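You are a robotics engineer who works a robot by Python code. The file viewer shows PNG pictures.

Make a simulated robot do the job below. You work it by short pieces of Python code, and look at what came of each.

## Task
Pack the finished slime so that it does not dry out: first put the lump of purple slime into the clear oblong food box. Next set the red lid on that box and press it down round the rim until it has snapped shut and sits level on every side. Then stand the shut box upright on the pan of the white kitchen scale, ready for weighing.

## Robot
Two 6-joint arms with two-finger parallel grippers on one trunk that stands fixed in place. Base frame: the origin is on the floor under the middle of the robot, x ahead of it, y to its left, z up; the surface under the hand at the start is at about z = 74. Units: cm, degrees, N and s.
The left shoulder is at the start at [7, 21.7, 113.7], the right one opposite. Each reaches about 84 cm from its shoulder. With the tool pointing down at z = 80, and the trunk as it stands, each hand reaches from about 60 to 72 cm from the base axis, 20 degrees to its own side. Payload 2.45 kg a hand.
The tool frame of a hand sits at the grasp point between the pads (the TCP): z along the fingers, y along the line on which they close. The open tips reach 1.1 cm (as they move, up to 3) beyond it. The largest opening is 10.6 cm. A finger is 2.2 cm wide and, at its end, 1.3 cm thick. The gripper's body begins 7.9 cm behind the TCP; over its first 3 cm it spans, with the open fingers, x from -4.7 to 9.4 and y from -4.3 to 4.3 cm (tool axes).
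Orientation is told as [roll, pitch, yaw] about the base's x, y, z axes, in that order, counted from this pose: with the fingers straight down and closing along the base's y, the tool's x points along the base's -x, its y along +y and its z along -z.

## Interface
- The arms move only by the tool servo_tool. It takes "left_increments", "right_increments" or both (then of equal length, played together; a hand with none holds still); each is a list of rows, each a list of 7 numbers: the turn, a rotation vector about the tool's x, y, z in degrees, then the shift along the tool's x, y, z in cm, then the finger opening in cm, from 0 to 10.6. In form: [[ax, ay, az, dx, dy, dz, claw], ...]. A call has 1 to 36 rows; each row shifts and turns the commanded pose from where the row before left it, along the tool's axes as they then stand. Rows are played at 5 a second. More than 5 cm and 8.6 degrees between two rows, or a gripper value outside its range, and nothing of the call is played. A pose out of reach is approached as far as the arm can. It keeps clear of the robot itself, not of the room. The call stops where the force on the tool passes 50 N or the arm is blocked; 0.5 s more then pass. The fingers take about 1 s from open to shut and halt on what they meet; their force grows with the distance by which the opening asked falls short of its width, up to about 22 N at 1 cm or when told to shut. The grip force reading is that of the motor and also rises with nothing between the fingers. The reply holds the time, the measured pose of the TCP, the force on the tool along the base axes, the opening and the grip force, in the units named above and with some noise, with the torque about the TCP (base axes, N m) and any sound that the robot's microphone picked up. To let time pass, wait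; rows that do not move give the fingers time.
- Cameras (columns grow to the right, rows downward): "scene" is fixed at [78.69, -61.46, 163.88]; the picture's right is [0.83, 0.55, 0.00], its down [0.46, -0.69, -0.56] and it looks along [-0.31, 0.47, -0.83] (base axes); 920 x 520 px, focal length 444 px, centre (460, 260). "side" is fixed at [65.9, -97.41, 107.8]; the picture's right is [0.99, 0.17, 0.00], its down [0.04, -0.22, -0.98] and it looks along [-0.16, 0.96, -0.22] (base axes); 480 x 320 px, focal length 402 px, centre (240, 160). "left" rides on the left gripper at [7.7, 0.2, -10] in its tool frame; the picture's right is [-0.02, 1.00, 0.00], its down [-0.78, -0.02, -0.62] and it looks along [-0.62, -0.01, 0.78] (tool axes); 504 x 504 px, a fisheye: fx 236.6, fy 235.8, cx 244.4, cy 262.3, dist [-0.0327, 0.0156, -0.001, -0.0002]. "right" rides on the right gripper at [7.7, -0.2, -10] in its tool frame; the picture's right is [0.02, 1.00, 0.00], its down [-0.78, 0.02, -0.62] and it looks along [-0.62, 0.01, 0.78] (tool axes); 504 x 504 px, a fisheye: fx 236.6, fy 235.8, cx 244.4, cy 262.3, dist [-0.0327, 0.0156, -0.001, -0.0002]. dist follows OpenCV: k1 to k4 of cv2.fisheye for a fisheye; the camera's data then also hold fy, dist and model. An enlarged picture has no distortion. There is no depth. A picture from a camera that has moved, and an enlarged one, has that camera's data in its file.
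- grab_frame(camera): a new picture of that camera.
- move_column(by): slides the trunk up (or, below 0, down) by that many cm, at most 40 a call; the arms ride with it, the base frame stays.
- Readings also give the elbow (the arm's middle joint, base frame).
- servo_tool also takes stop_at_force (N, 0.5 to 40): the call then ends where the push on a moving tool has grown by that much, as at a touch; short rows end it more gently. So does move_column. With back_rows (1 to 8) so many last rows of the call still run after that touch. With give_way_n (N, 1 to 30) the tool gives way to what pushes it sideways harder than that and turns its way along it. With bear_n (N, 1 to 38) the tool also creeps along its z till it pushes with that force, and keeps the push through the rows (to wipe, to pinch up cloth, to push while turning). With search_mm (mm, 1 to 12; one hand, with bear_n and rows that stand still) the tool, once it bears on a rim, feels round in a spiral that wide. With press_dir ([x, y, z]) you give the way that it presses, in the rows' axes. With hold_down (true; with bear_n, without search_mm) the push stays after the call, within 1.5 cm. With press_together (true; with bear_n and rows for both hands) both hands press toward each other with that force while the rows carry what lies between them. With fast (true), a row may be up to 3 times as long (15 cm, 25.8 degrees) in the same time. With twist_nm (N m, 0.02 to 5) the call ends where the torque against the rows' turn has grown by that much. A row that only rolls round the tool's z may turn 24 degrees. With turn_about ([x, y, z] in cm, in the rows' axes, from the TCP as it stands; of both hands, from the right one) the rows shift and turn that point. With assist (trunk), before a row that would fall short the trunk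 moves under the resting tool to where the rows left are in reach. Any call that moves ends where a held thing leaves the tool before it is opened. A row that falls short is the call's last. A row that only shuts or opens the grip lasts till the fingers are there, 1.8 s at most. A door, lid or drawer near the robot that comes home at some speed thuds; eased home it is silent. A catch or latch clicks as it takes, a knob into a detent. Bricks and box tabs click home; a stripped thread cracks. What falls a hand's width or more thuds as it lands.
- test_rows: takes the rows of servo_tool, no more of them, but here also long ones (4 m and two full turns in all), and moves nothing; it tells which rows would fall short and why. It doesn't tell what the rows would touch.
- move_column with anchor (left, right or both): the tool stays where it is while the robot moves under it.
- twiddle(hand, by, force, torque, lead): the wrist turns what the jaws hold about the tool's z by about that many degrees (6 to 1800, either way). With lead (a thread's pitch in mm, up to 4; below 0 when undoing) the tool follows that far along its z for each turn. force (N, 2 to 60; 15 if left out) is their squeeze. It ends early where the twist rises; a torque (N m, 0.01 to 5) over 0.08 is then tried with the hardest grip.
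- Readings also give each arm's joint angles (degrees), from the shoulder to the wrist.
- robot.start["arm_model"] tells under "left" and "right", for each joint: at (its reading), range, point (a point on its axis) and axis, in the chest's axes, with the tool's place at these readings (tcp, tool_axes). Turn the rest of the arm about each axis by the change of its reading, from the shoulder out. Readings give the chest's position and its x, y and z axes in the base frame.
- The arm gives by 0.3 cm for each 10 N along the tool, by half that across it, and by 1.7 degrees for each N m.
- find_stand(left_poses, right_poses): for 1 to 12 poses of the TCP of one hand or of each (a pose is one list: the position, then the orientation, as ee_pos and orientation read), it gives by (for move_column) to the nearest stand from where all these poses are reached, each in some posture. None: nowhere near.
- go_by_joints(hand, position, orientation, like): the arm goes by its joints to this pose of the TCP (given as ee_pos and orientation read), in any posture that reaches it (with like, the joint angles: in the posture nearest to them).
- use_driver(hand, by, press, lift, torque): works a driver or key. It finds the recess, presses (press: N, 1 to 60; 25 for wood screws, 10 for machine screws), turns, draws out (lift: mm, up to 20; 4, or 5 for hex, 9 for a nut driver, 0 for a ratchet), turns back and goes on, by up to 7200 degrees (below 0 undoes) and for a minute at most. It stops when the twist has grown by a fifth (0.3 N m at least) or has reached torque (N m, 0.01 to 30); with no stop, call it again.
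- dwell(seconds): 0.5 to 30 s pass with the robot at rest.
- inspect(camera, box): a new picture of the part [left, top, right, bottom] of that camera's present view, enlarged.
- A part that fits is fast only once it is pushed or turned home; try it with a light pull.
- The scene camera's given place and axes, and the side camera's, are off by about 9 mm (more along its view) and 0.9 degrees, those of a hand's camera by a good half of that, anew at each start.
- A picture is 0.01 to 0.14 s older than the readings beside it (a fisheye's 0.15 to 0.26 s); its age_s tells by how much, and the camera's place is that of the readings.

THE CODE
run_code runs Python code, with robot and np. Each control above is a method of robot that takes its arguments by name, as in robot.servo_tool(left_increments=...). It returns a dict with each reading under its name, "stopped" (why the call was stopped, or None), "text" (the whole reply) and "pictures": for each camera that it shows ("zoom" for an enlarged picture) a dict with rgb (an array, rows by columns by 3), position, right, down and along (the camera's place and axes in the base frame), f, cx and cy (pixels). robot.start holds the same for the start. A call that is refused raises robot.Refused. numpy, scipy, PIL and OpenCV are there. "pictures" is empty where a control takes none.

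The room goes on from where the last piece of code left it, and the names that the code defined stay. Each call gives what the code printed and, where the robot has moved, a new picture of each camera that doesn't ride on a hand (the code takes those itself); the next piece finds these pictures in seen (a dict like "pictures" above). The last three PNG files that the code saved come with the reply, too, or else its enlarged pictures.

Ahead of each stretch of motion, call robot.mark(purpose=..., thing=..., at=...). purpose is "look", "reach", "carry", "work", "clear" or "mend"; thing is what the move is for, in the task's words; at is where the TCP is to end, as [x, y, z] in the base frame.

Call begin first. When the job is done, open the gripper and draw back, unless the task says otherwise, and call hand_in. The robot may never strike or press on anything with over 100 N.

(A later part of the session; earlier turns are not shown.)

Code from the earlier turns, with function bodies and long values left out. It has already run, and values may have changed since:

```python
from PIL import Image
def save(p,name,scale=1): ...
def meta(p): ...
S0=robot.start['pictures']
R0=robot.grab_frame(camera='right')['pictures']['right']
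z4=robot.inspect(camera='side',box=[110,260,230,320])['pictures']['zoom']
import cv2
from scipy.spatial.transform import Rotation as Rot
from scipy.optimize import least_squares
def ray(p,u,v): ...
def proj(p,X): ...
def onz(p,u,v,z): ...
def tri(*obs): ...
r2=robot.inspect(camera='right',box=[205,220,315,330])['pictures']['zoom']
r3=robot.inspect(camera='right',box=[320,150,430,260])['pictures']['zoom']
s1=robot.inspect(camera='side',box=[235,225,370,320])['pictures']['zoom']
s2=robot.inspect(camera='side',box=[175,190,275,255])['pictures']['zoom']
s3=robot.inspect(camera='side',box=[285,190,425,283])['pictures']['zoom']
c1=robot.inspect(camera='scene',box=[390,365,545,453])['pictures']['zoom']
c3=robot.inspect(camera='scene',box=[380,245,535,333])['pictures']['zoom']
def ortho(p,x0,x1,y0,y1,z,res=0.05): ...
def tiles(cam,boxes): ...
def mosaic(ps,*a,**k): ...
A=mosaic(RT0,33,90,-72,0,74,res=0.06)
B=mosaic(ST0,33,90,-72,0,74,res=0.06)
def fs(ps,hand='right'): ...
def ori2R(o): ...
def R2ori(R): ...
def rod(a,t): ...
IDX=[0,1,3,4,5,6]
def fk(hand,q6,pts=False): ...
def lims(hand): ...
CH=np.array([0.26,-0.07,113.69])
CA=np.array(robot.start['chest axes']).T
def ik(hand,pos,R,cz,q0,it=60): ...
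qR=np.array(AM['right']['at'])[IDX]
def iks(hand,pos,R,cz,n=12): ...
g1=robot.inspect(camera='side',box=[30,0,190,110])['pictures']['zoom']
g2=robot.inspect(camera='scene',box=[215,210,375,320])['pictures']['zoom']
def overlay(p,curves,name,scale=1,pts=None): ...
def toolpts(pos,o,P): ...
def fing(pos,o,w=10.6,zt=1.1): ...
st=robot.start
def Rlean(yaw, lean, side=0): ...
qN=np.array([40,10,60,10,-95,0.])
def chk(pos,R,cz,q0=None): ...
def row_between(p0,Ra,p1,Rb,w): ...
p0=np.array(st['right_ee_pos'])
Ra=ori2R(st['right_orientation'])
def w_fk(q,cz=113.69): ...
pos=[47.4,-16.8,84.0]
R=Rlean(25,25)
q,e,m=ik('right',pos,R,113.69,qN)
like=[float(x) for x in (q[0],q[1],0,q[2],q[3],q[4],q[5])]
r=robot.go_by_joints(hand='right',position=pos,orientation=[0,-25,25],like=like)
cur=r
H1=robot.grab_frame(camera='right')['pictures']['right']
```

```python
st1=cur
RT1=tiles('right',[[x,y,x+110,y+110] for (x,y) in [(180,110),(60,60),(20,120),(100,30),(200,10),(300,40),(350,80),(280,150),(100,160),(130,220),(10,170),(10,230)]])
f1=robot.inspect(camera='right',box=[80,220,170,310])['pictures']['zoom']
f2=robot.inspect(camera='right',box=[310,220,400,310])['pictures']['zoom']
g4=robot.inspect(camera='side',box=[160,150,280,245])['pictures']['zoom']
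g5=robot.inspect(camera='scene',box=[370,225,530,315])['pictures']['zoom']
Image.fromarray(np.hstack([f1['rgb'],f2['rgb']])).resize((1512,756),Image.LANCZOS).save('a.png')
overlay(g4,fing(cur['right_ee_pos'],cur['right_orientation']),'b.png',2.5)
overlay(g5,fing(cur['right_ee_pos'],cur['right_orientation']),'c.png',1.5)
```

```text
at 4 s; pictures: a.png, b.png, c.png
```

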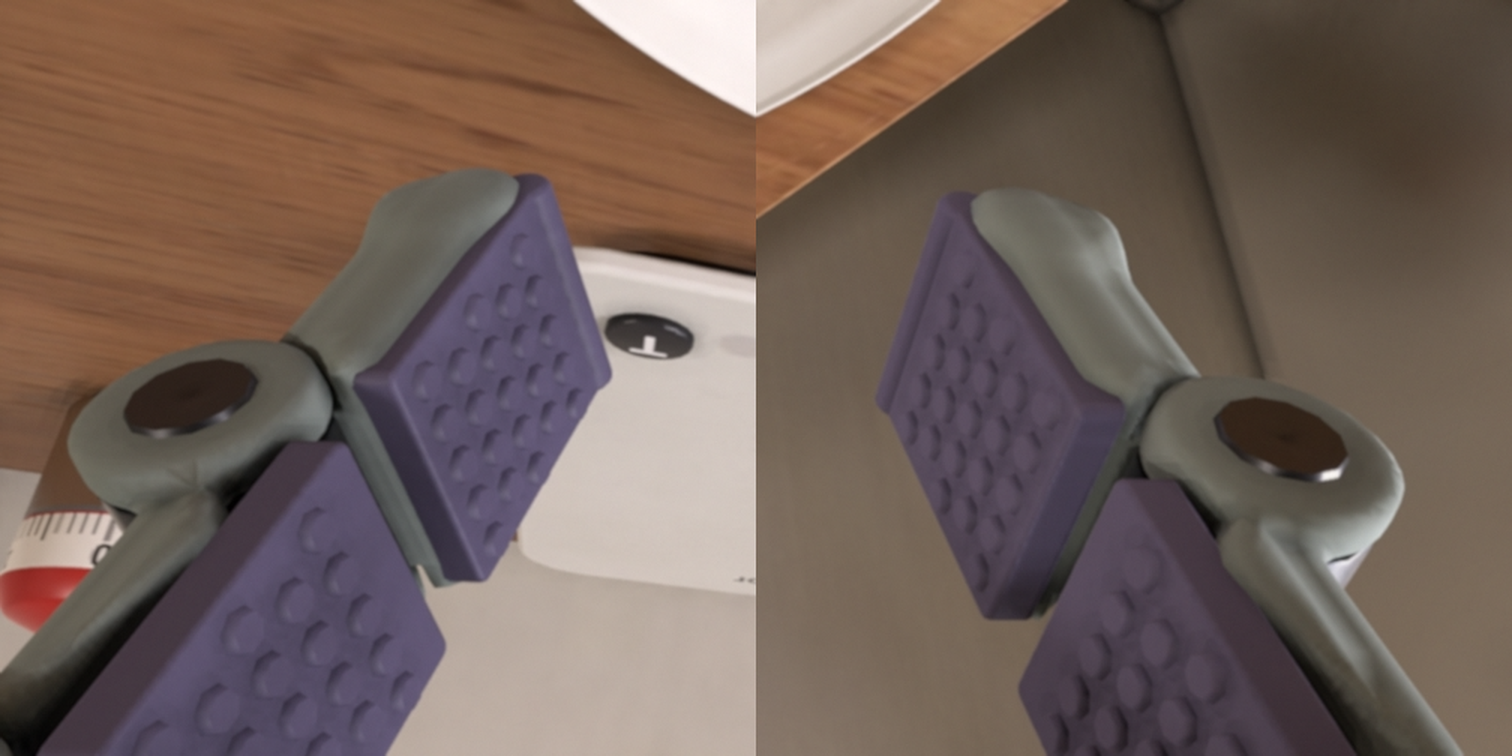

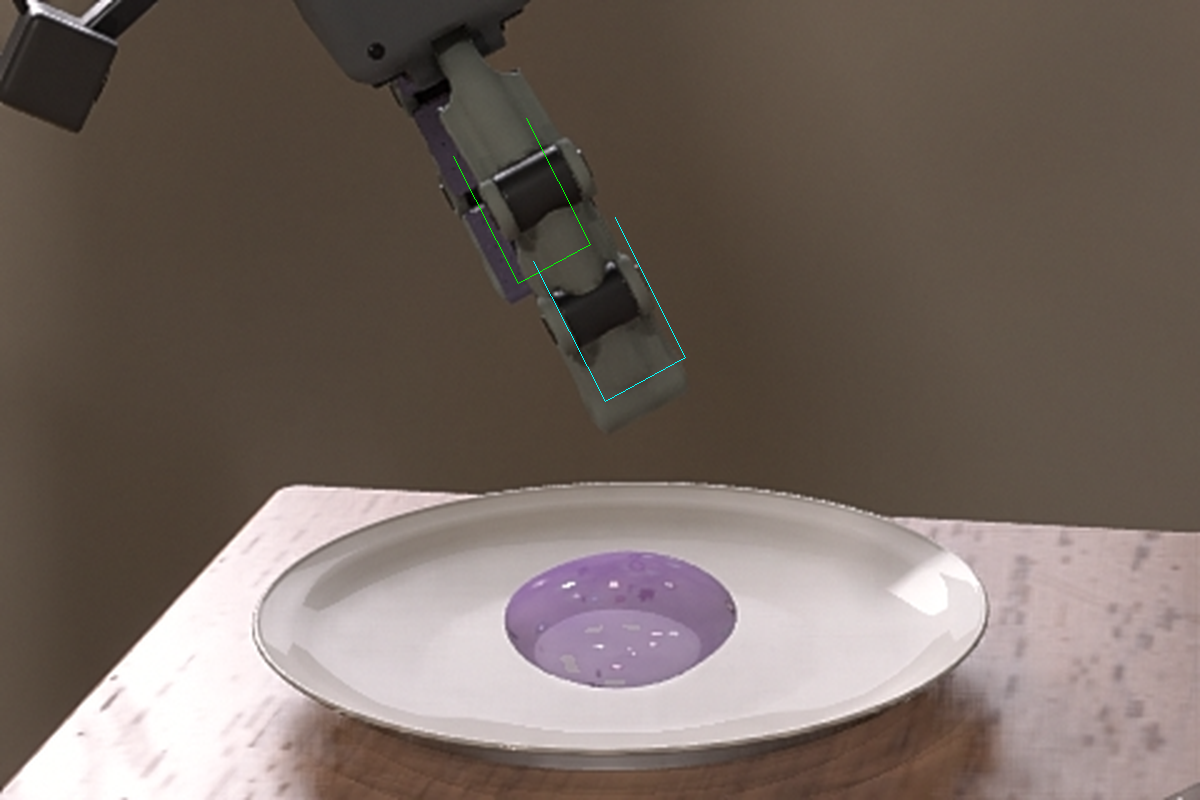

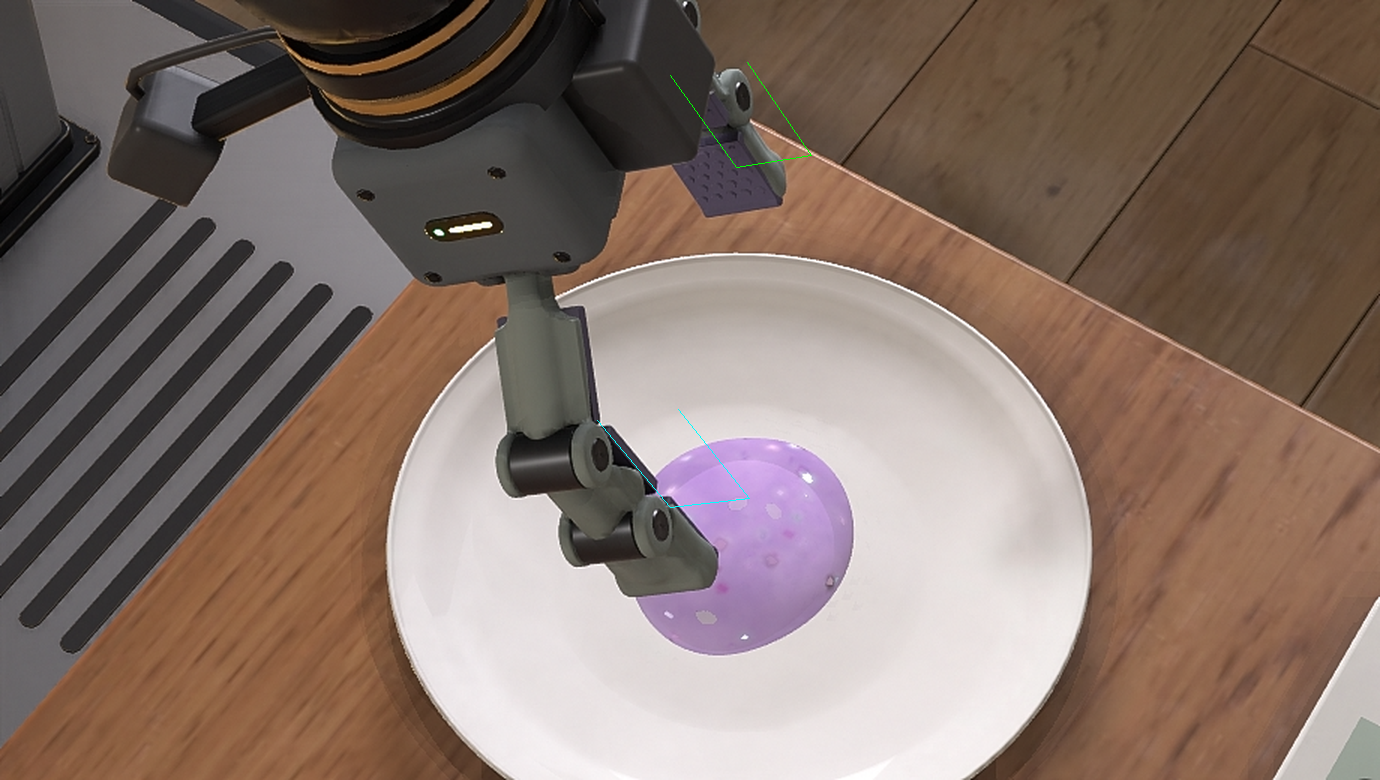

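```python
def CR(p): return np.stack([p['right'],p['down'],p['along']],1)
def orthoR(M):
    u,s,vt=np.linalg.svd(M);return u@vt
def obs(cam,p,u,v,wt=1.0):
    o,d=ray(p,u,v);Rc=orthoR(CR(p));return dict(cam=cam,o=o,R=Rc,d=Rc.T@d,wt=wt)
def obsX(cam,p,X,wt=1.0):
    o=np.array(p['position'],float);d=X-o;d/=np.linalg.norm(d);Rc=orthoR(CR(p));return dict(cam=cam,o=o,R=Rc,d=Rc.T@d,wt=wt)
EXT=(33,90,-72,0)
def hp(im):
    g=im.astype(np.float32).mean(2);return cv2.GaussianBlur(g,(0,0),1.3)-cv2.GaussianBlur(g,(0,0),8)
def woodmask(im):
    f=cv2.GaussianBlur(im.astype(np.float32),(0,0),1.5);r,g,b=f[...,0],f[...,1],f[...,2]
    return ((r>70)&(g/(r+1)>0.5)&(g/(r+1)<0.76)&(b/(r+1)<0.58)&(b<g*0.85))
def match(A,B,ext,res,z,half=30,sr=55,step=40,thr=0.6):
    a,b=hp(A),hp(B);ma,mb=woodmask(A),woodmask(B);out=[]
    for i in range(half+5,A.shape[0]-half-5,step):
        for j in range(half+5,A.shape[1]-half-5,step):
            if ma[i-half-4:i+half+4,j-half-4:j+half+4].mean()<0.995: continue
            if ext[0]+(i-half)*res<36 or ext[2]+(j+half)*res>-4.5: continue
            T=a[i-half:i+half,j-half:j+half]
            i0,j0=max(0,i-half-sr),max(0,j-half-sr)
            W=b[i0:i+half+sr,j0:j+half+sr]
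            c=cv2.matchTemplate(W,T,cv2.TM_CCOEFF_NORMED);_,mx,_,(x,y)=cv2.minMaxLoc(c)
            if mx<thr or x==0 or y==0 or x==c.shape[1]-1 or y==c.shape[0]-1: continue
            dx=0.5*(c[y,x-1]-c[y,x+1])/(c[y,x-1]-2*mx+c[y,x+1]);dy=0.5*(c[y-1,x]-c[y+1,x])/(c[y-1,x]-2*mx+c[y+1,x])
            ib,jb=i0+y+dy+half,j0+x+dx+half
            if mb[int(ib)-half:int(ib)+half,int(jb)-half:int(jb)+half].mean()<0.99: continue
            out.append((np.array([ext[0]+i*res,ext[2]+j*res,z]),np.array([ext[0]+ib*res,ext[2]+jb*res,z]),mx))
    return out
C=mosaic([H1]+RT1,*EXT,74,res=0.06)
mAB=match(A,B,EXT,0.06,74);mCB=match(C,B,EXT,0.06,74,half=25,step=25,thr=0.5)
print(len(mAB),len(mCB))
for a_,b_,m_ in mCB[::3]: print(a_[:2].round(1),(b_-a_)[:2].round(2),round(m_,2))
Image.fromarray(C).save('a.png')
```

```text
117 43
[ 43.8 -29.7] [ 0.45 -0.87] 0.81
[ 46.8 -29.7] [ 0.33 -0.88] 0.89
[ 51.3 -37.2] [ 0.15 -0.62] 0.71
[ 52.8 -38.7] [ 0.11 -0.66] 0.72
[ 54.3 -29.7] [ 0.13 -0.85] 0.84
[ 55.8 -29.7] [ 0.1  -0.91] 0.88
[ 57.3 -31.2] [ 0.05 -0.95] 0.92
[ 58.8 -31.2] [ 0.02 -1.  ] 0.83
[ 58.8 -26.7] [ 0.03 -1.  ] 0.82
[ 60.3 -29.7] [ 0.02 -0.99] 0.78
[ 60.3 -25.2] [-0.01 -1.13] 0.84
[ 61.8 -28.2] [ 0.02 -1.11] 0.6
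[ 63.3 -28.2] [-0.   -1.12] 0.7
[ 70.8 -31.2] [ 3.19 -0.99] 0.51
[ 75.3 -32.7] [ 0.01 -1.14] 0.7
at 4 s; pictures: a.png
```

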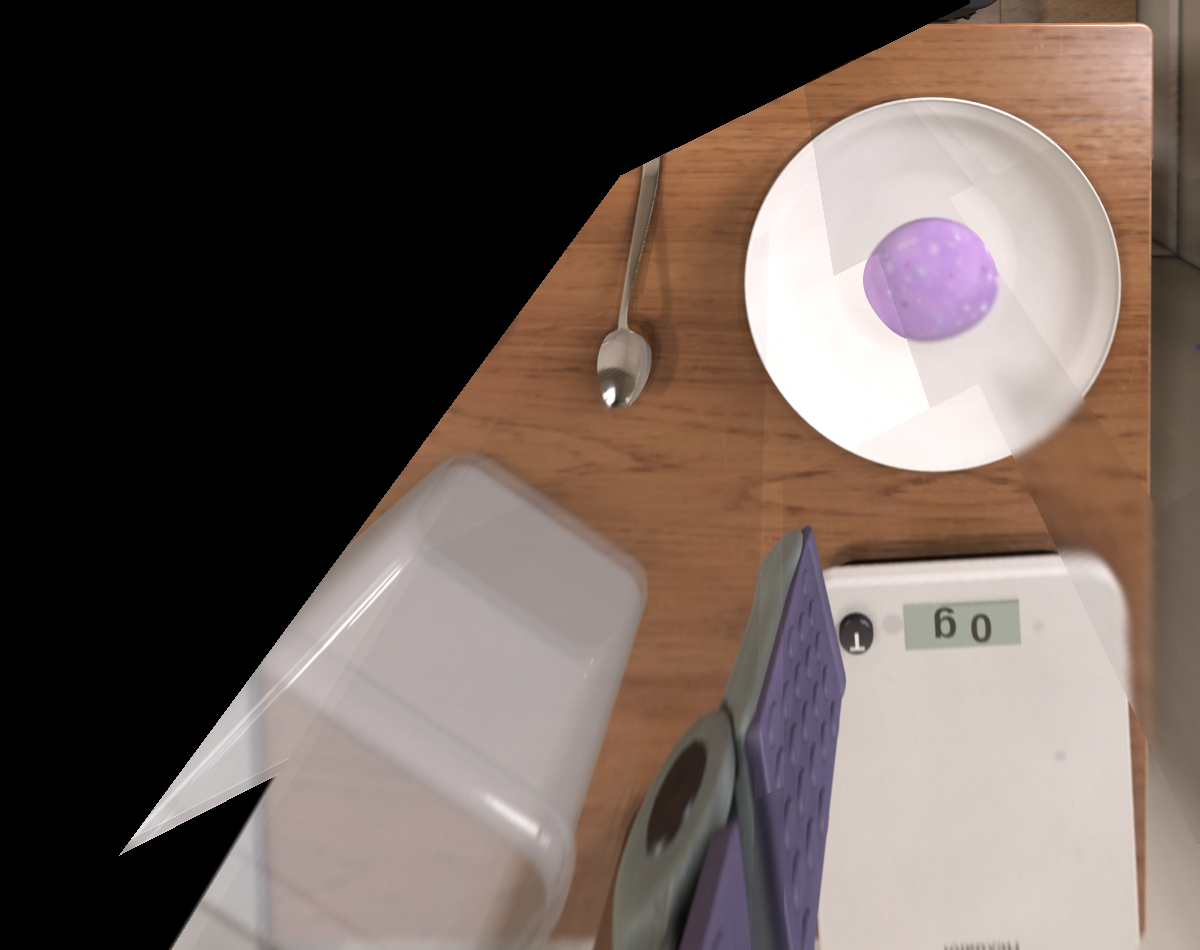

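```python
CAMS=['scene','side','right']
def stack(os):
    return dict(cam=np.array([CAMS.index(o['cam']) for o in os]),o=np.array([o['o'] for o in os]),R=np.array([o['R'] for o in os]),d=np.array([o['d'] for o in os]),view=np.array([o.get('view',-1) for o in os]))
def V(o,k): o['view']=k;return o
def wrays(S,x,nv):
    cp=x[:18].reshape(3,6);vp=np.vstack([x[30:30+6*nv].reshape(nv,6),np.zeros((1,6))])
    prm=cp[S['cam']]+vp[S['view']]
    d=Rot.from_rotvec(np.radians(prm[:,3:])).apply(S['d'])
    return S['o']+np.einsum('nij,nj->ni',S['R'],prm[:,:3]),np.einsum('nij,nj->ni',S['R'],d)
TM=[]
for a_,b_,m_ in mAB: TM.append((obsX('scene',S0['scene'],b_),V(obsX('right',R0,a_),0)))
for a_,b_,m_ in mCB: TM.append((obsX('scene',S0['scene'],b_),V(obsX('right',H1,a_),1)))
def oX(i,j): return np.array([33+i*0.06,-72+j*0.06,74.])
FREE=[ # (obs list, on table?)
 ([obs('scene',c1,540/1.5,692/1.5),obs('side',s1,497/2,602/2)],True),
 ([obsX('scene',S0['scene'],oX(44,1109)),obs('side',s2,70/2,179/2),V(obsX('right',R0,oX(27,1157)),0),V(obsX('right',H1,oX(26,1149)),1)],True),
 ([obsX('scene',S0['scene'],oX(558,848)),obs('side',s3,152/2,301/2),V(obs('right',f1,650/1.5,340/1.5),1)],False),
 ([obsX('scene',S0['scene'],oX(674,1025)),obs('side',s3,364/2,194/2),V(obsX('right',H1,oX(756,1060)),1)],False),
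 ([obsX('scene',S0['scene'],oX(577,891)),obs('side',s3,187/2,275/2),V(obsX('right',H1,oX(650,906)),1)],False),
 ([obsX('scene',S0['scene'],oX(531,987)),obs('side',s3,102/2,203/2),V(obsX('right',H1,oX(598,1019)),1)],False),
 ([obs('scene',c3,656/1.5,426/1.5),obs('side',s2,485/2,301/2),V(obs('right',r3,334/2,610/2),0)],False),
 ([obsX('scene',S0['scene'],oX(155,643)),obs('side',z4,497/2,150/2),V(obsX('right',R0,oX(146,672)),0)],False),
]
# pad corners: (state, obs, side sign, x sign, tip/base)
PAD=[]
for p,sg,L in [(f1,-1,[(547,180,1,0),(611,378,-1,0),(388,383,1,1),(485,580,-1,1)]),(f2,1,[(187,198,1,0),(121,402,-1,0),(329,404,1,1),(231,617,-1,1)])]:
    for u,v,xs,b in L: PAD.append((st1,obs('right',p,u/1.5,v/1.5),sg,xs,b))
PAD+=[(st1,obs('scene',g5,706/1.5,216/1.5),1,1,0),(st1,obs('scene',g5,782/1.5,205/1.5),1,-1,0),(st1,obs('scene',g5,719/1.5,552/1.5),-1,-1,0),
 (st,obs('scene',g2,975/1.5,366/1.5),1,-1,0),(st,obs('scene',g2,903/1.5,322/1.5),1,1,0),(st,obs('scene',g2,622/1.5,717/1.5),-1,-1,0),
 (st,obs('side',g1,551/2,529/2),1,1,0),(st,obs('side',g1,630/2,530/2),1,-1,0),(st,obs('side',g1,547/2,424/2),1,1,1),(st,obs('side',g1,627/2,425/2),1,-1,1),
 (st1,obs('side',g4,510/2.5,301/2.5),1,1,0)]
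def solveBA(nv,x0=None):
    SA=stack([t[0] for t in TM]);SB=stack([t[1] for t in TM]);SP=stack([p[1] for p in PAD]);SF=[(stack(f[0]),f[1]) for f in FREE]
    PR=np.array([ori2R(p[0]['right_orientation']) for p in PAD]);PT=np.array([p[0]['right_ee_pos'] for p in PAD]);PS=np.array([p[2:] for p in PAD],float)
    def res(x,rep=False):
        zt=x[18];r=[]
        oa,da=wrays(SA,x,nv);ob,db=wrays(SB,x,nv)
        X=oa+da*((zt-oa[:,2])/da[:,2])[:,None];e=np.cross(X-ob,db);r.append((e/0.06).ravel())
        if rep: print('tex med',np.median(np.linalg.norm(e,axis=1)))
        for S,ont in SF:
            o,d=wrays(S,x,nv);M=np.eye(3)-d[:,:,None]*d[:,None,:]
            X=np.linalg.solve(M.sum(0),np.einsum('nij,nj->i',M,o));e=np.cross(X-o,d);r.append((e/0.06).ravel())
            if ont:r.append([(X[2]-zt)/0.1])
            if rep: print('free',X.round(2),np.linalg.norm(e,axis=1).round(2))
        hw,h0,z0,h1,z1=x[19:24]
        loc=np.stack([PS[:,1]*hw,PS[:,0]*np.where(PS[:,2]>0,h1,h0),np.where(PS[:,2]>0,z1,z0)],1)
        X=PT+np.einsum('nij,nj->ni',PR,loc);o,d=wrays(SP,x,nv);e=np.cross(X-o,d)
        r.append((e/np.where(SP['cam']==2,0.03,0.07)[:,None]).ravel())
        if rep: print('pad',np.linalg.norm(e,axis=1).round(2))
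        r.append(x[:18]/np.array([.6,.6,.9,.6,.6,.6]*2+[.3,.3,.3,.35,.35,.35]))
        r.append([(zt-74)/1.0,(hw-1.05)/0.1,(z0-1.1)/0.15,(h0-5.3)/0.3]);r.append(x[24:30])
        r.append((x[30:].reshape(nv,6)/np.array([.03,.03,.03,.06,.06,.06])).ravel())
        return np.concatenate([np.ravel(a) for a in r])
    xi=np.zeros(30+6*nv);xi[18:24]=[74,1.05,5.3,1.1,5.3,-1.5]
    if x0 is not None: xi[:len(x0)]=x0
    s=least_squares(res,xi,loss='soft_l1');s=least_squares(res,s.x,loss='cauchy',f_scale=1.5)
    res(s.x,True);print(s.x[:18].reshape(3,6).round(2),s.x[18:24].round(2),s.x[30:].reshape(nv,6).round(2))
    cov=np.linalg.inv(s.jac.T@s.jac);print('sd',np.sqrt(np.diag(cov))[:24].round(2))
    return s.x
XB=solveBA(2)
def cal(cam,p):
    q=dict(p);prm=XB[:18].reshape(3,6)[CAMS.index(cam)];Rc=orthoR(CR(p))
    q['position']=np.array(p['position'])+Rc@prm[:3];Rn=Rc@Rot.from_rotvec(np.radians(prm[3:])).as_matrix()
    q['right'],q['down'],q['along']=Rn.T;return q
print('slime',tri((cal('scene',c3),676/1.5,381/1.5),(cal('side',s2),456/2,330/2),(cal('right',r3),376/2,617/2),(cal('right',H1),476/2,331/2)))
```

```text
tex med 0.020034800778576438
free [ 66.3  -45.11  74.22] [0.01 0.01]
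free [35.07 -3.43 74.19] [0.01 0.04 0.01 0.03]
free [ 66.44 -20.35  76.19] [0.02 0.02 0.01]
free [73.26 -9.76 75.99] [0.02 0.02 0.01]
free [ 67.51 -17.76  76.04] [0.03 0.01 0.02]
free [ 64.82 -11.96  75.99] [0.03 0.03 0.02]
free [ 48.62 -17.96  76.36] [0.31 0.89 0.9 ]
free [ 42.03 -31.83  74.47] [0.01 0.01 0.01]
pad [0.01 0.02 0.08 0.01 0.02 0.01 0.02 0.02 0.07 0.03 0.05 0.06 0.07 0.09
 0.08 0.09 0.06 0.04 0.06]
[[-0.02 -0.1   0.27  0.81  0.37 -0.1 ]
 [-0.18 -0.35  0.26  0.27  0.17  0.25]
 [ 0.46 -0.26  0.53 -0.54 -0.39 -0.22]] [74.2   1.09  5.32  0.75  5.44 -1.83] [[ 0.01  0.01 -0.   -0.02  0.01 -0.04]
 [-0.01 -0.01  0.03  0.   -0.02  0.  ]]
sd [0.16 0.16 0.13 0.07 0.11 0.1  0.18 0.25 0.15 0.12 0.14 0.09 0.03 0.1
 0.12 0.07 0.1  0.08 0.18 0.01 0.03 0.17 0.03 0.16]
slime (array([ 48.23, -16.47,  75.66]), [0.07, 0.1, 0.06, 0.12])
at 4 s; pictures: none, as the robot has not moved
```

```python
from scipy.spatial.transform import Slerp
from scipy.interpolate import PchipInterpolator
def pose(r=None):
    r=r or cur; return np.array(r['right_ee_pos'],float),ori2R(r['right_orientation'])
def plan(wps,w0,start=None,step=3.0,rstep=6.5,nmin=3,ease=True):
    # wps: list of (pos,R,width); smooth path through them
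    p0,Ra=start or pose()
    P=np.array([p0]+[w[0] for w in wps],float);Rs=[Ra]+[w[1] for w in wps];W=np.array([w0]+[w[2] for w in wps],float)
    seg=[max(np.linalg.norm(P[i+1]-P[i])/step,Rot.from_matrix(Rs[i].T@Rs[i+1]).magnitude()*180/np.pi/rstep,1e-3) for i in range(len(wps))]
    T=np.r_[0,np.cumsum(seg)];fp=PchipInterpolator(T,P);sl=Slerp(T,Rot.from_matrix(Rs))
    n=max(nmin,int(np.ceil(T[-1]))+(2 if ease else 0))
    v=np.ones(n)
    if ease and n>=4: v[0]=v[-1]=0.4;v[1]=v[-2]=0.8
    s=np.minimum(np.r_[0,np.cumsum(v)]/v.sum()*T[-1],T[-1])
    PP=fp(s);RR=sl(s).as_matrix();WW=np.interp(s,T,W)
    rows=[row_between(PP[i],RR[i],PP[i+1],RR[i+1],min(10.6,WW[i+1])) for i in range(n)]
    return rows,PP,RR
def qnow(): return np.array(cur['right_joint angles'])[IDX]
def margins(PP,RR):
    q=qnow();out=[]
    for p,R in zip(PP,RR):
        q,e,m=ik('right',p,R,cur['chest position'][2],q);out.append((round(m),round(e,1)))
    return [(int(a),float(b)) for a,b in out],q.round(0)
def short(r):
    print({k:r[k] for k in r if k.startswith('right') or k in('t','stopped','chest position')})
    for l in r['text'].split('\n'):
        if not l.startswith(('left_','right_','t:','trunk travel','chest')): print('>>',l)
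def go(rows,**k):
    global cur
    r=robot.servo_tool(right_increments=rows,**k);cur=r;short(r);return r
sp=cal('side',s2);o,d=ray(sp,452/2,363/2);print('slime base',o+d*(-16.47-o[1])/d[1])
Rg=Rlean(25,25)
rows,PP,RR=plan([([47.5,-16.8,77.55],Rg,8.6)],10.6,step=1.8)
rows=[r[:6]+[w] for r,w in zip(rows,[9.8,9.0]+[8.6]*10)]
print(len(rows),margins(PP,RR),robot.test_rows(right_increments=rows)['text'])
robot.mark(purpose='reach',thing='lump of purple slime',at=[47.5,-16.8,77.55])
r=go(rows)
H2=robot.grab_frame(camera='right')['pictures']['right'];st2=cur
g6=robot.inspect(camera='side',box=[175,185,275,252])['pictures']['zoom']
g7=robot.inspect(camera='scene',box=[380,245,535,333])['pictures']['zoom']
save(H2,'a.png',2)
overlay(cal('side',g6),fing(cur['right_ee_pos'],cur['right_orientation'],8.6,1.7),'b.png',2.5)
overlay(cal('scene',g7),fing(cur['right_ee_pos'],cur['right_orientation'],8.6,1.7),'c.png',1.5)
```

```text
slime base [ 48.16970868 -16.47        74.96299559]
6 ([(6, 0.0), (7, 0.0), (9, 0.0), (12, 0.0), (15, 0.0), (17, 0.0), (18, 0.0)], array([ -1.,  -4., 120.,   7., -97., -24.])) every row is in reach
{'stopped': None, 't': 6.1, 'right_ee_pos': [47.64, -16.88, 77.67], 'right_orientation': [-0.1, -24.7, 25.2], 'right_force': [0.9, 0.2, -0.3], 'right_moment': [0.01, -0.01, -0.02], 'right_width': 8.59, 'right_finger_force': 0.0, 'right_joint angles': [-0.5, -3.3, 0.0, 120.3, 7.3, -97.2, -23.5], 'right_elbow': [9.59, -20.0, 84.14], "right joints allow a turn about the tool's z of": [190.0, -150.0], 'chest position': [0.21, 0.15, 113.62]}
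>> right joints allow a turn about the tool's z of: [190.0, -150.0]
at 6 s; pictures: scene, side, a.png, b.png, c.png
```

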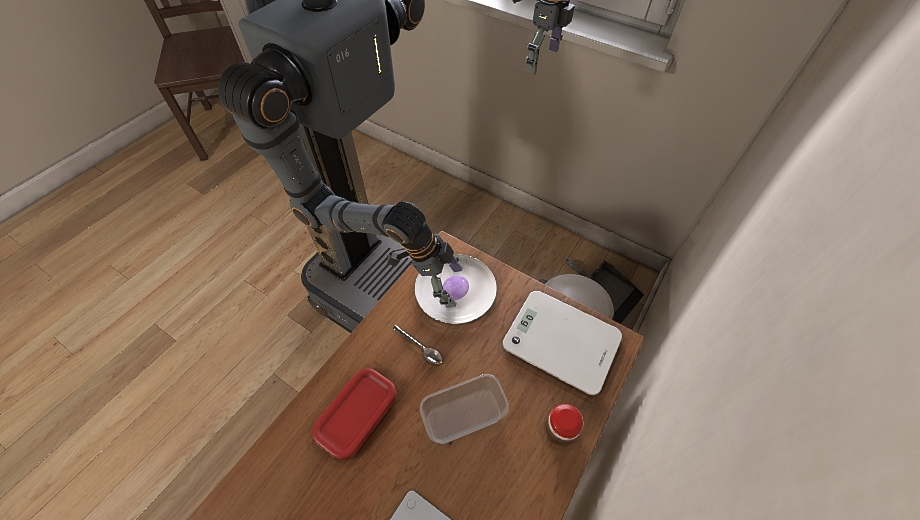

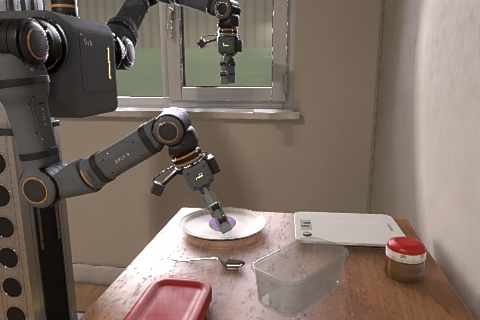

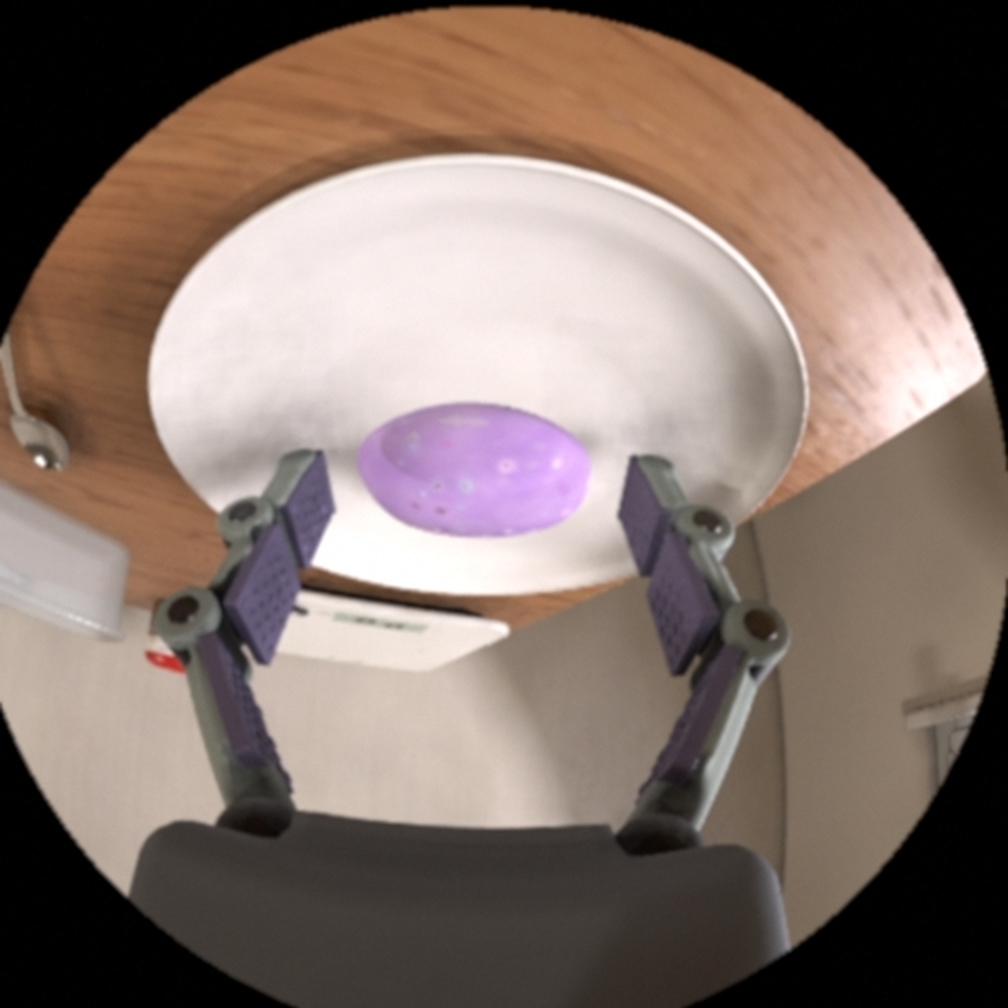

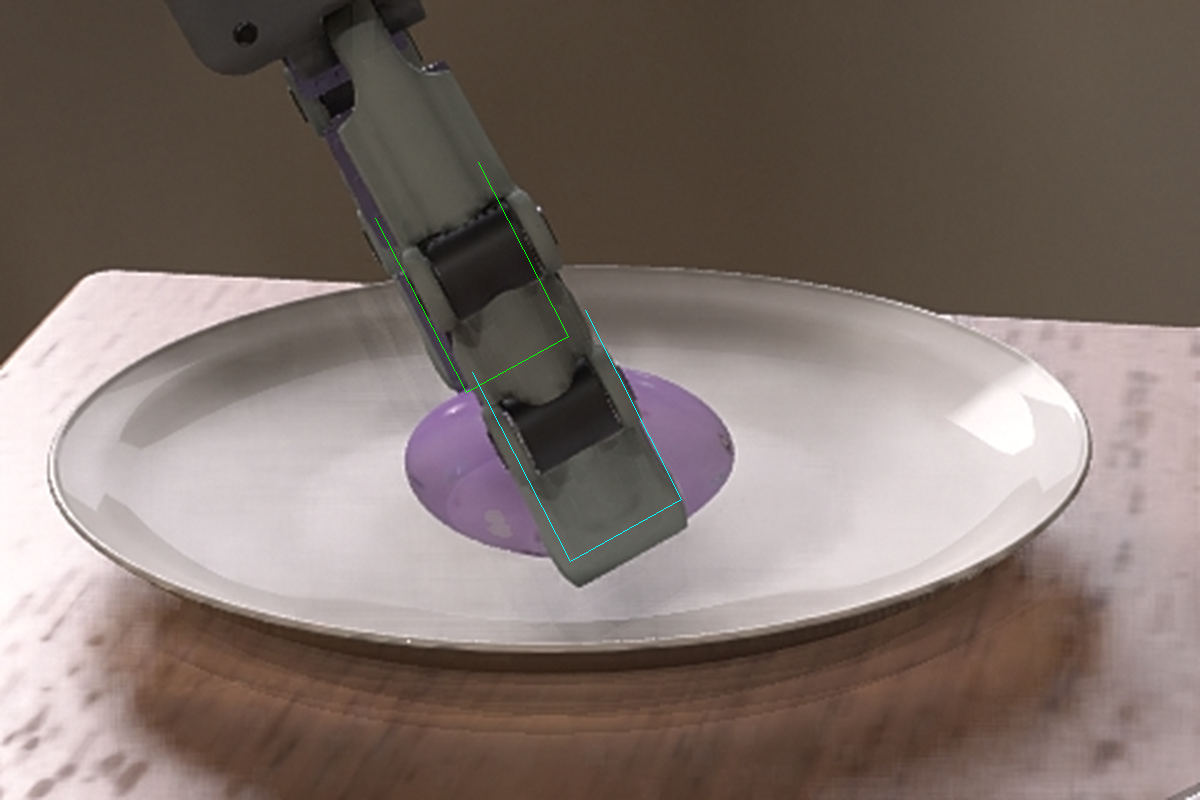

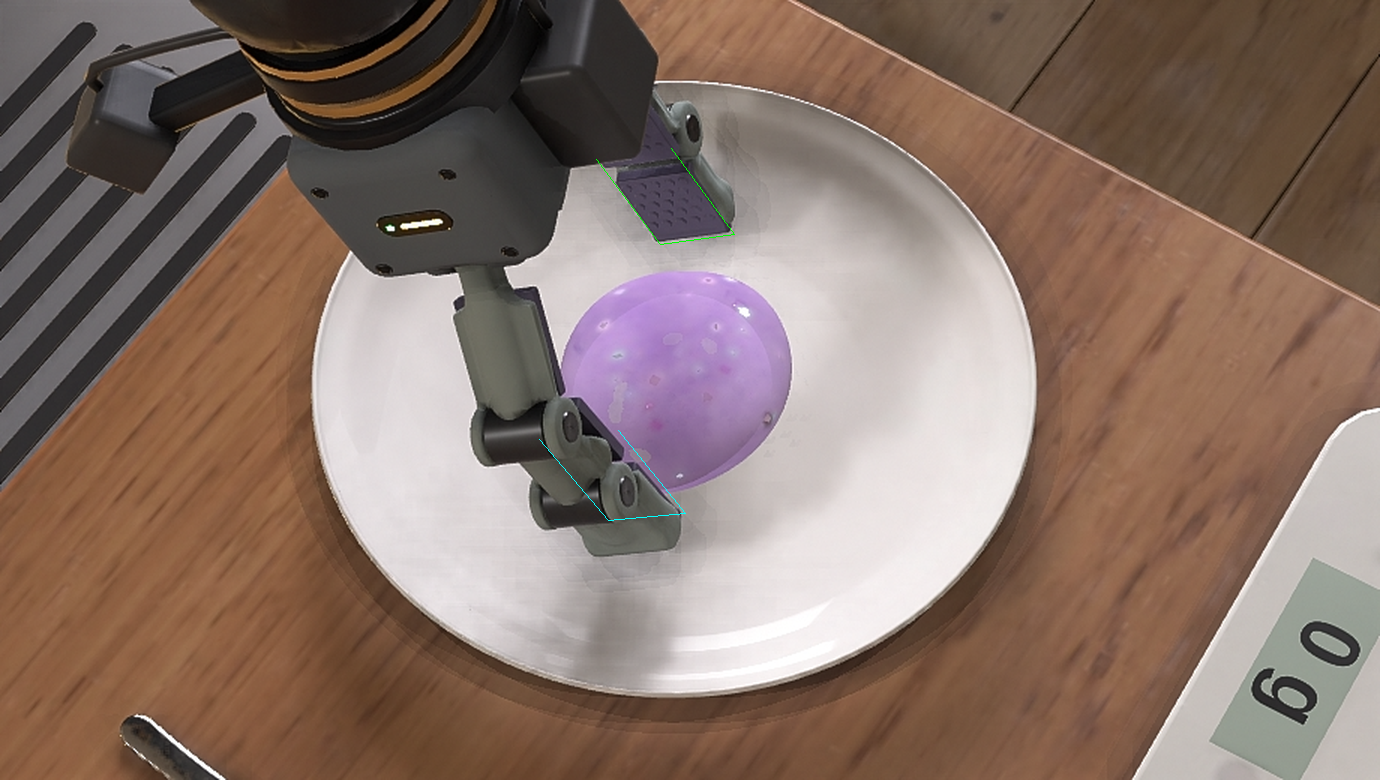

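```python
p,R=pose();d=R.T@np.array([0.35,0.25,-0.2])
rows=[[0,0,0,*(d/2),7.9],[0,0,0,*(d/2),7.2],[0,0,0,0,0,0,6.4],[0,0,0,0,0,0,5.7],[0,0,0,0,0,0,5.7]]
rows=[[float(x) for x in r] for r in rows]
r=go(rows)
H3=robot.grab_frame(camera='right')['pictures']['right']
g6=robot.inspect(camera='side',box=[175,185,275,252])['pictures']['zoom']
g7=robot.inspect(camera='scene',box=[380,245,535,333])['pictures']['zoom']
save(H3,'a.png',2)
overlay(cal('side',g6),fing(cur['right_ee_pos'],cur['right_orientation'],cur['right_width'],2.3),'b.png',2.5)
overlay(cal('scene',g7),fing(cur['right_ee_pos'],cur['right_orientation'],cur['right_width'],2.3),'c.png',1.5)
```

```text
{'stopped': None, 't': 8.1, 'right_ee_pos': [47.88, -16.72, 77.7], 'right_orientation': [0.0, -25.1, 25.1], 'right_force': [-2.3, -2.1, 6.4], 'right_mean force': [-0.53, 0.17, 4.0], 'right_moment': [0.05, 0.06, -0.02], 'right_width': 5.58, 'right_finger_force': 2.4, 'right_joint angles': [0.0, -3.7, 0.0, 119.7, 7.0, -96.8, -23.6], 'right_elbow': [9.94, -19.73, 84.06], "right joints allow a turn about the tool's z of": [190.0, -140.0], 'chest position': [0.1, 0.11, 113.62]}
>> right joints allow a turn about the tool's z of: [190.0, -140.0]
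at 8 s; pictures: scene, side, a.png, b.png, c.png
```

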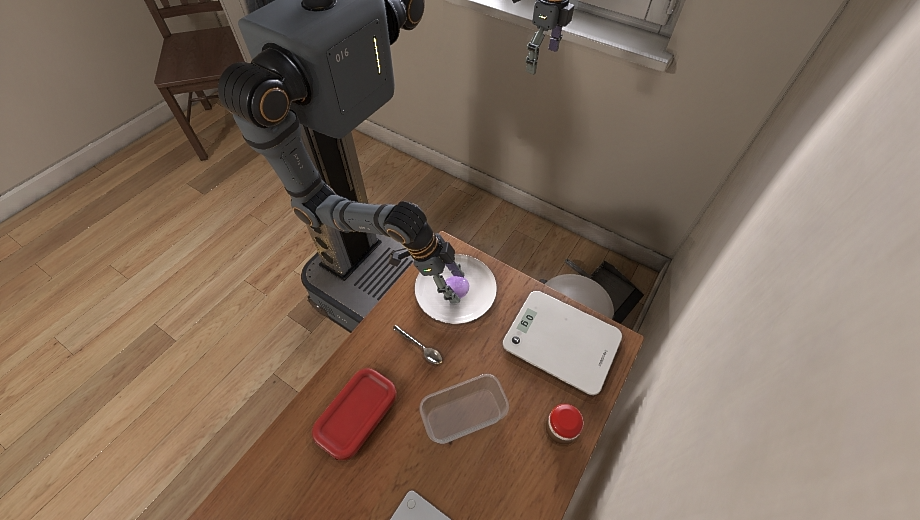

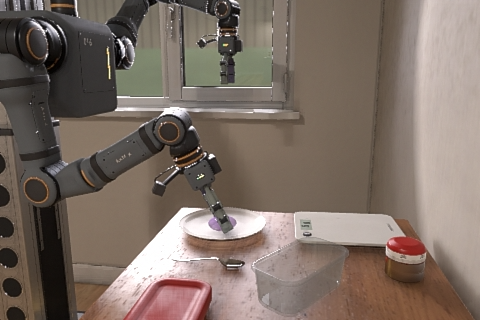

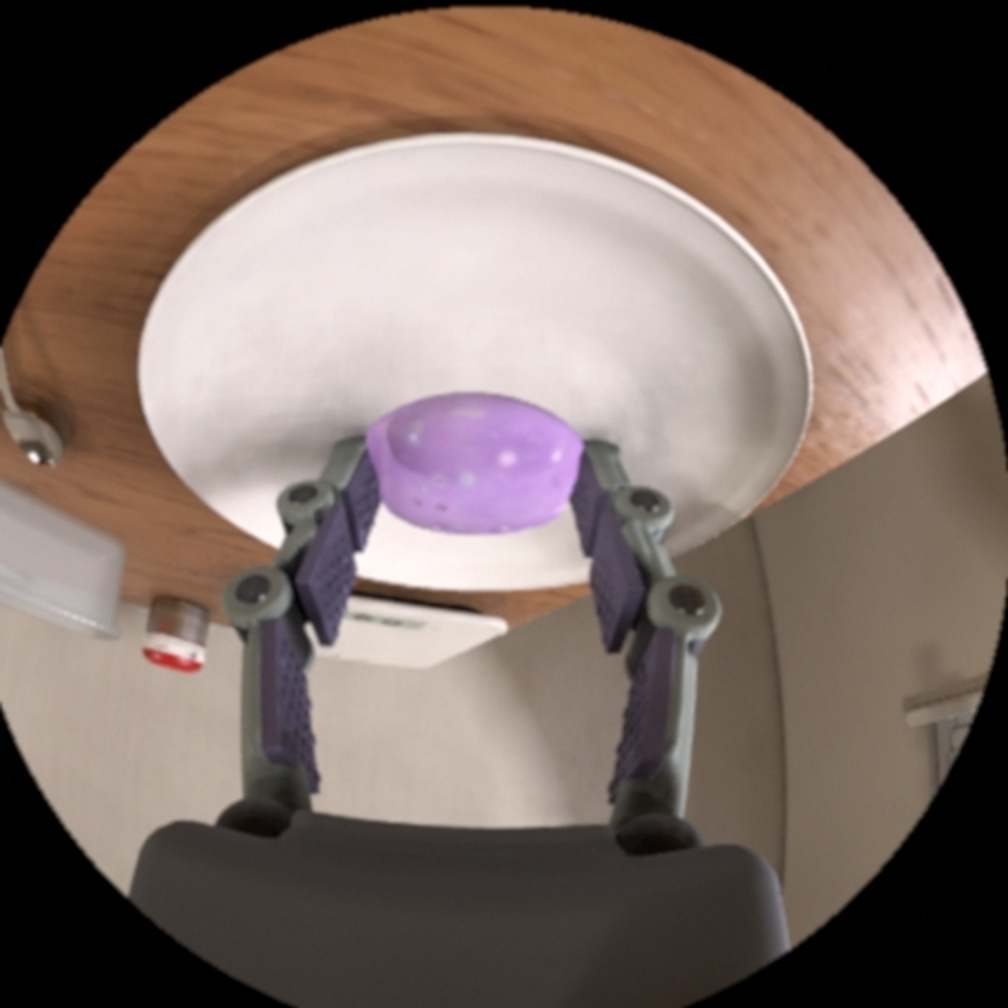

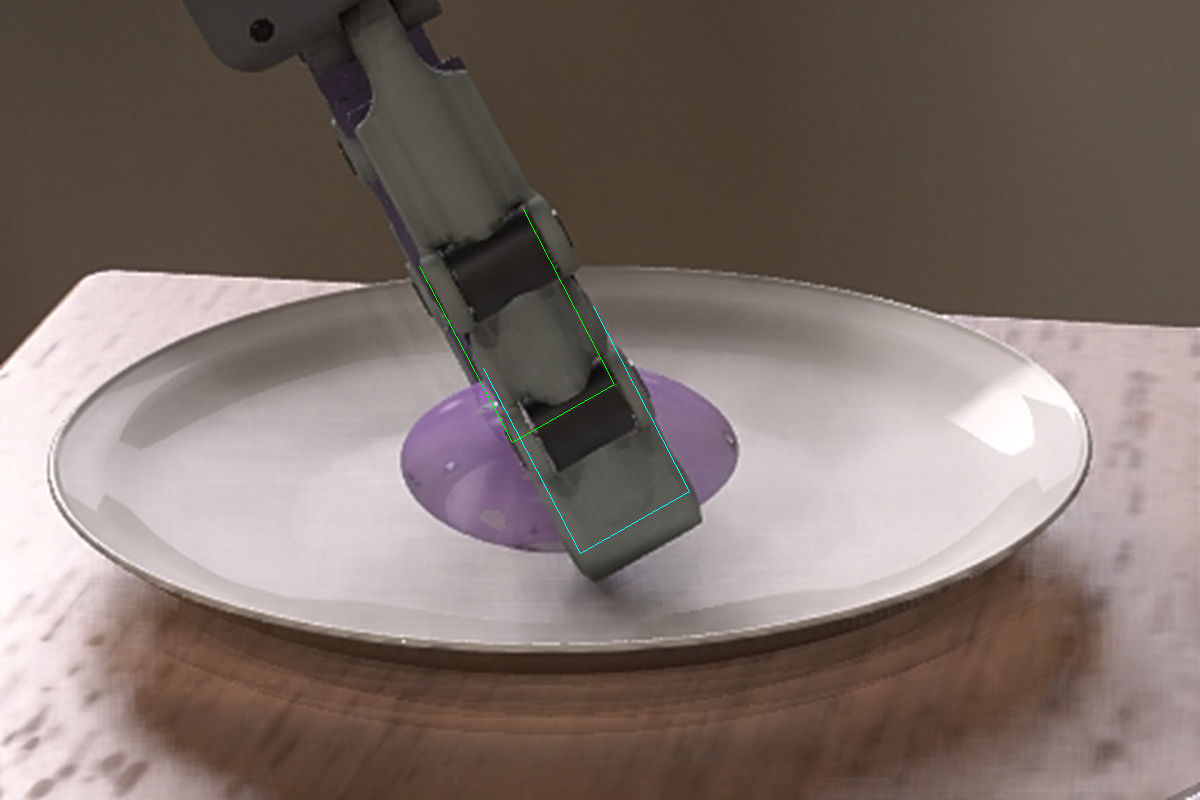

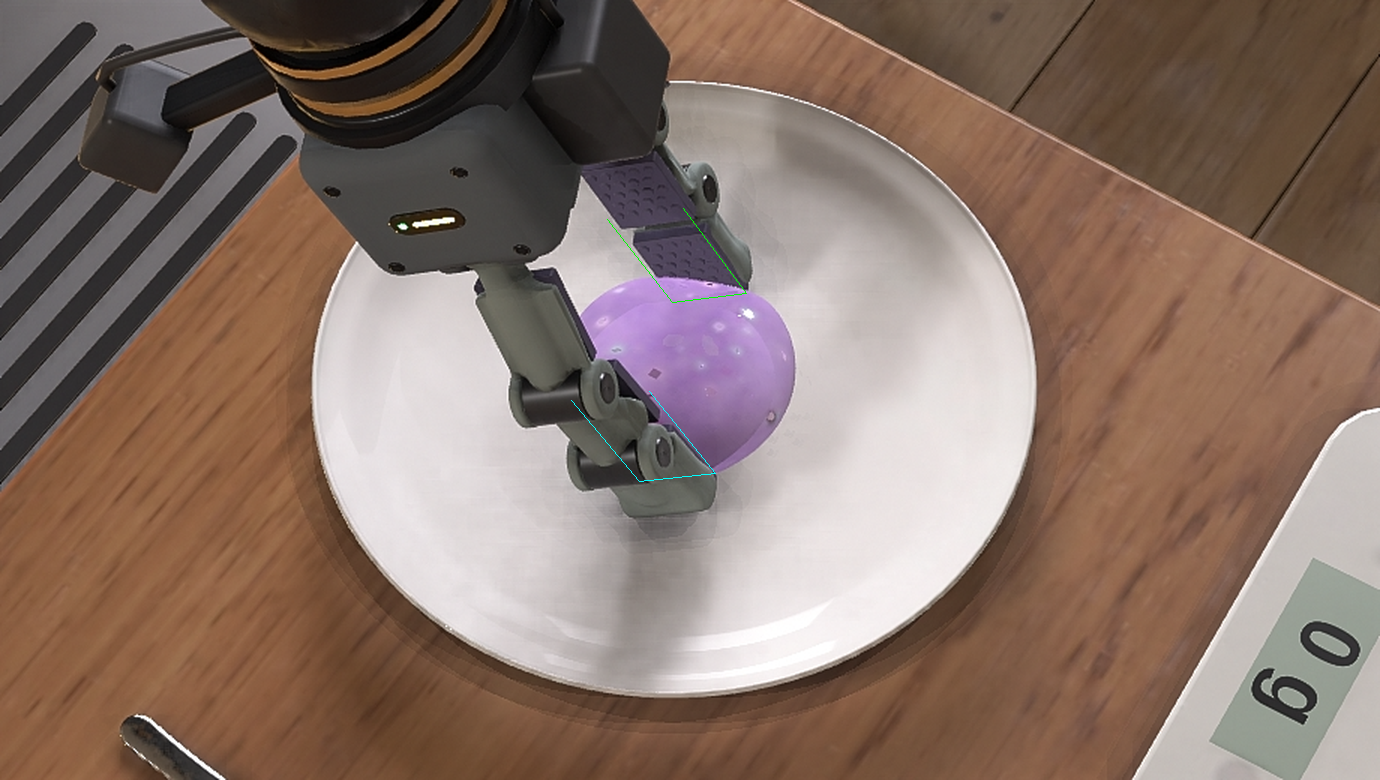

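```python
from scipy.spatial import ConvexHull
def rrect(cx,cy,yaw,a,b,r,z,n=8):
    # a: half length (along yaw), b: half width
    pts=[]
    for k,(sx,sy) in enumerate([(1,1),(-1,1),(-1,-1),(1,-1)]):
        t=np.radians(90*k+np.linspace(0,90,n));pts.append(np.stack([sx*(a-r)+r*np.cos(t),sy*(b-r)+r*np.sin(t)],1))
    P=np.vstack(pts);P=np.vstack([P,P[:1]]);c,s=np.cos(np.radians(yaw)),np.sin(np.radians(yaw))
    return np.stack([cx+c*P[:,0]-s*P[:,1],cy+s*P[:,0]+c*P[:,1],np.full(len(P),z)],1)
def sil_res(p,P3,uv):
    q=proj(p,P3);h=ConvexHull(q);d=(np.asarray(uv,float)@h.equations[:,:2].T+h.equations[:,2]).max(1)
    return d/p['f']*((P3.mean(0)-p['position'])@p['along'])
BOXP=[(cal('scene',c1),np.array([(265,390),(275,335),(300,295),(340,268),(450,226),(600,170),(750,113),(830,84),(865,77),(910,88),(950,115),(975,155),(1010,235),(1045,315),(1059,365),(1052,405),(1025,450),(345,635),(320,565),(290,475),(272,420)])/1.5,np.array([(480,697),(550,673),(700,611),(850,549),(940,511)])/1.5),
 (cal('side',s1),np.array([(136,283),(148,252),(250,197),(350,146),(450,96),(530,80),(590,87),(680,120),(760,150),(793,185),(785,213),(145,308)])/2,np.array([(188,515),(215,543),(280,581),(340,609),(400,618),(460,601),(550,537),(650,470),(722,420)])/2),
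 (cal('right',r2),np.array([(157,520),(168,483),(180,572),(260,621),(400,694),(540,766),(615,785),(680,768),(750,714),(810,662),(827,620),(812,580)])/2,np.array([(370,237),(420,251),(520,312),(620,373),(720,436),(310,258),(260,316)])/2)]
def boxrings(x):
    cx,cy,yaw,a,b,r,zt,a2,b2,r2=x
    lip=np.vstack([rrect(cx,cy,yaw,a-0.2,b-0.2,r-0.2,zt),rrect(cx,cy,yaw,a,b,r,zt-0.25),rrect(cx,cy,yaw,a,b,r,zt-0.6)])
    base=np.vstack([rrect(cx,cy,yaw,a2-0.25,b2-0.25,r2-0.25,74.2),rrect(cx,cy,yaw,a2,b2,r2,74.5)])
    return lip,base
def rb(x):
    lip,base=boxrings(x);return np.concatenate([np.r_[sil_res(p,lip,l),sil_res(p,base,b)] for p,l,b in BOXP])
s=least_squares(rb,[64,-39,55,8.5,4.7,2.2,80.5,7.5,3.7,1.5],loss='soft_l1',f_scale=0.05);BX=s.x;print(BX.round(2),np.abs(rb(BX)).mean(),np.abs(rb(BX)).max())
def boxcurves(x):
    cx,cy,yaw,a,b,r,zt,a2,b2,r2=x
    return [rrect(cx,cy,yaw,a,b,r,zt-0.25),rrect(cx,cy,yaw,a2,b2,r2,74.5),rrect(cx,cy,yaw,a-0.55,b-0.55,r-0.55,zt)]
overlay(BOXP[0][0],boxcurves(BX),'a.png',1.5);overlay(BOXP[1][0],boxcurves(BX),'b.png',2.5);overlay(BOXP[2][0],boxcurves(BX),'c.png',2)
```

```text
[ 65.62 -39.41  54.9    8.03   4.5    2.49  80.33   7.07   3.57   1.98] 0.03018378382535681 0.1304601049582062
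at 8 s; pictures: a.png, b.png, c.png
```

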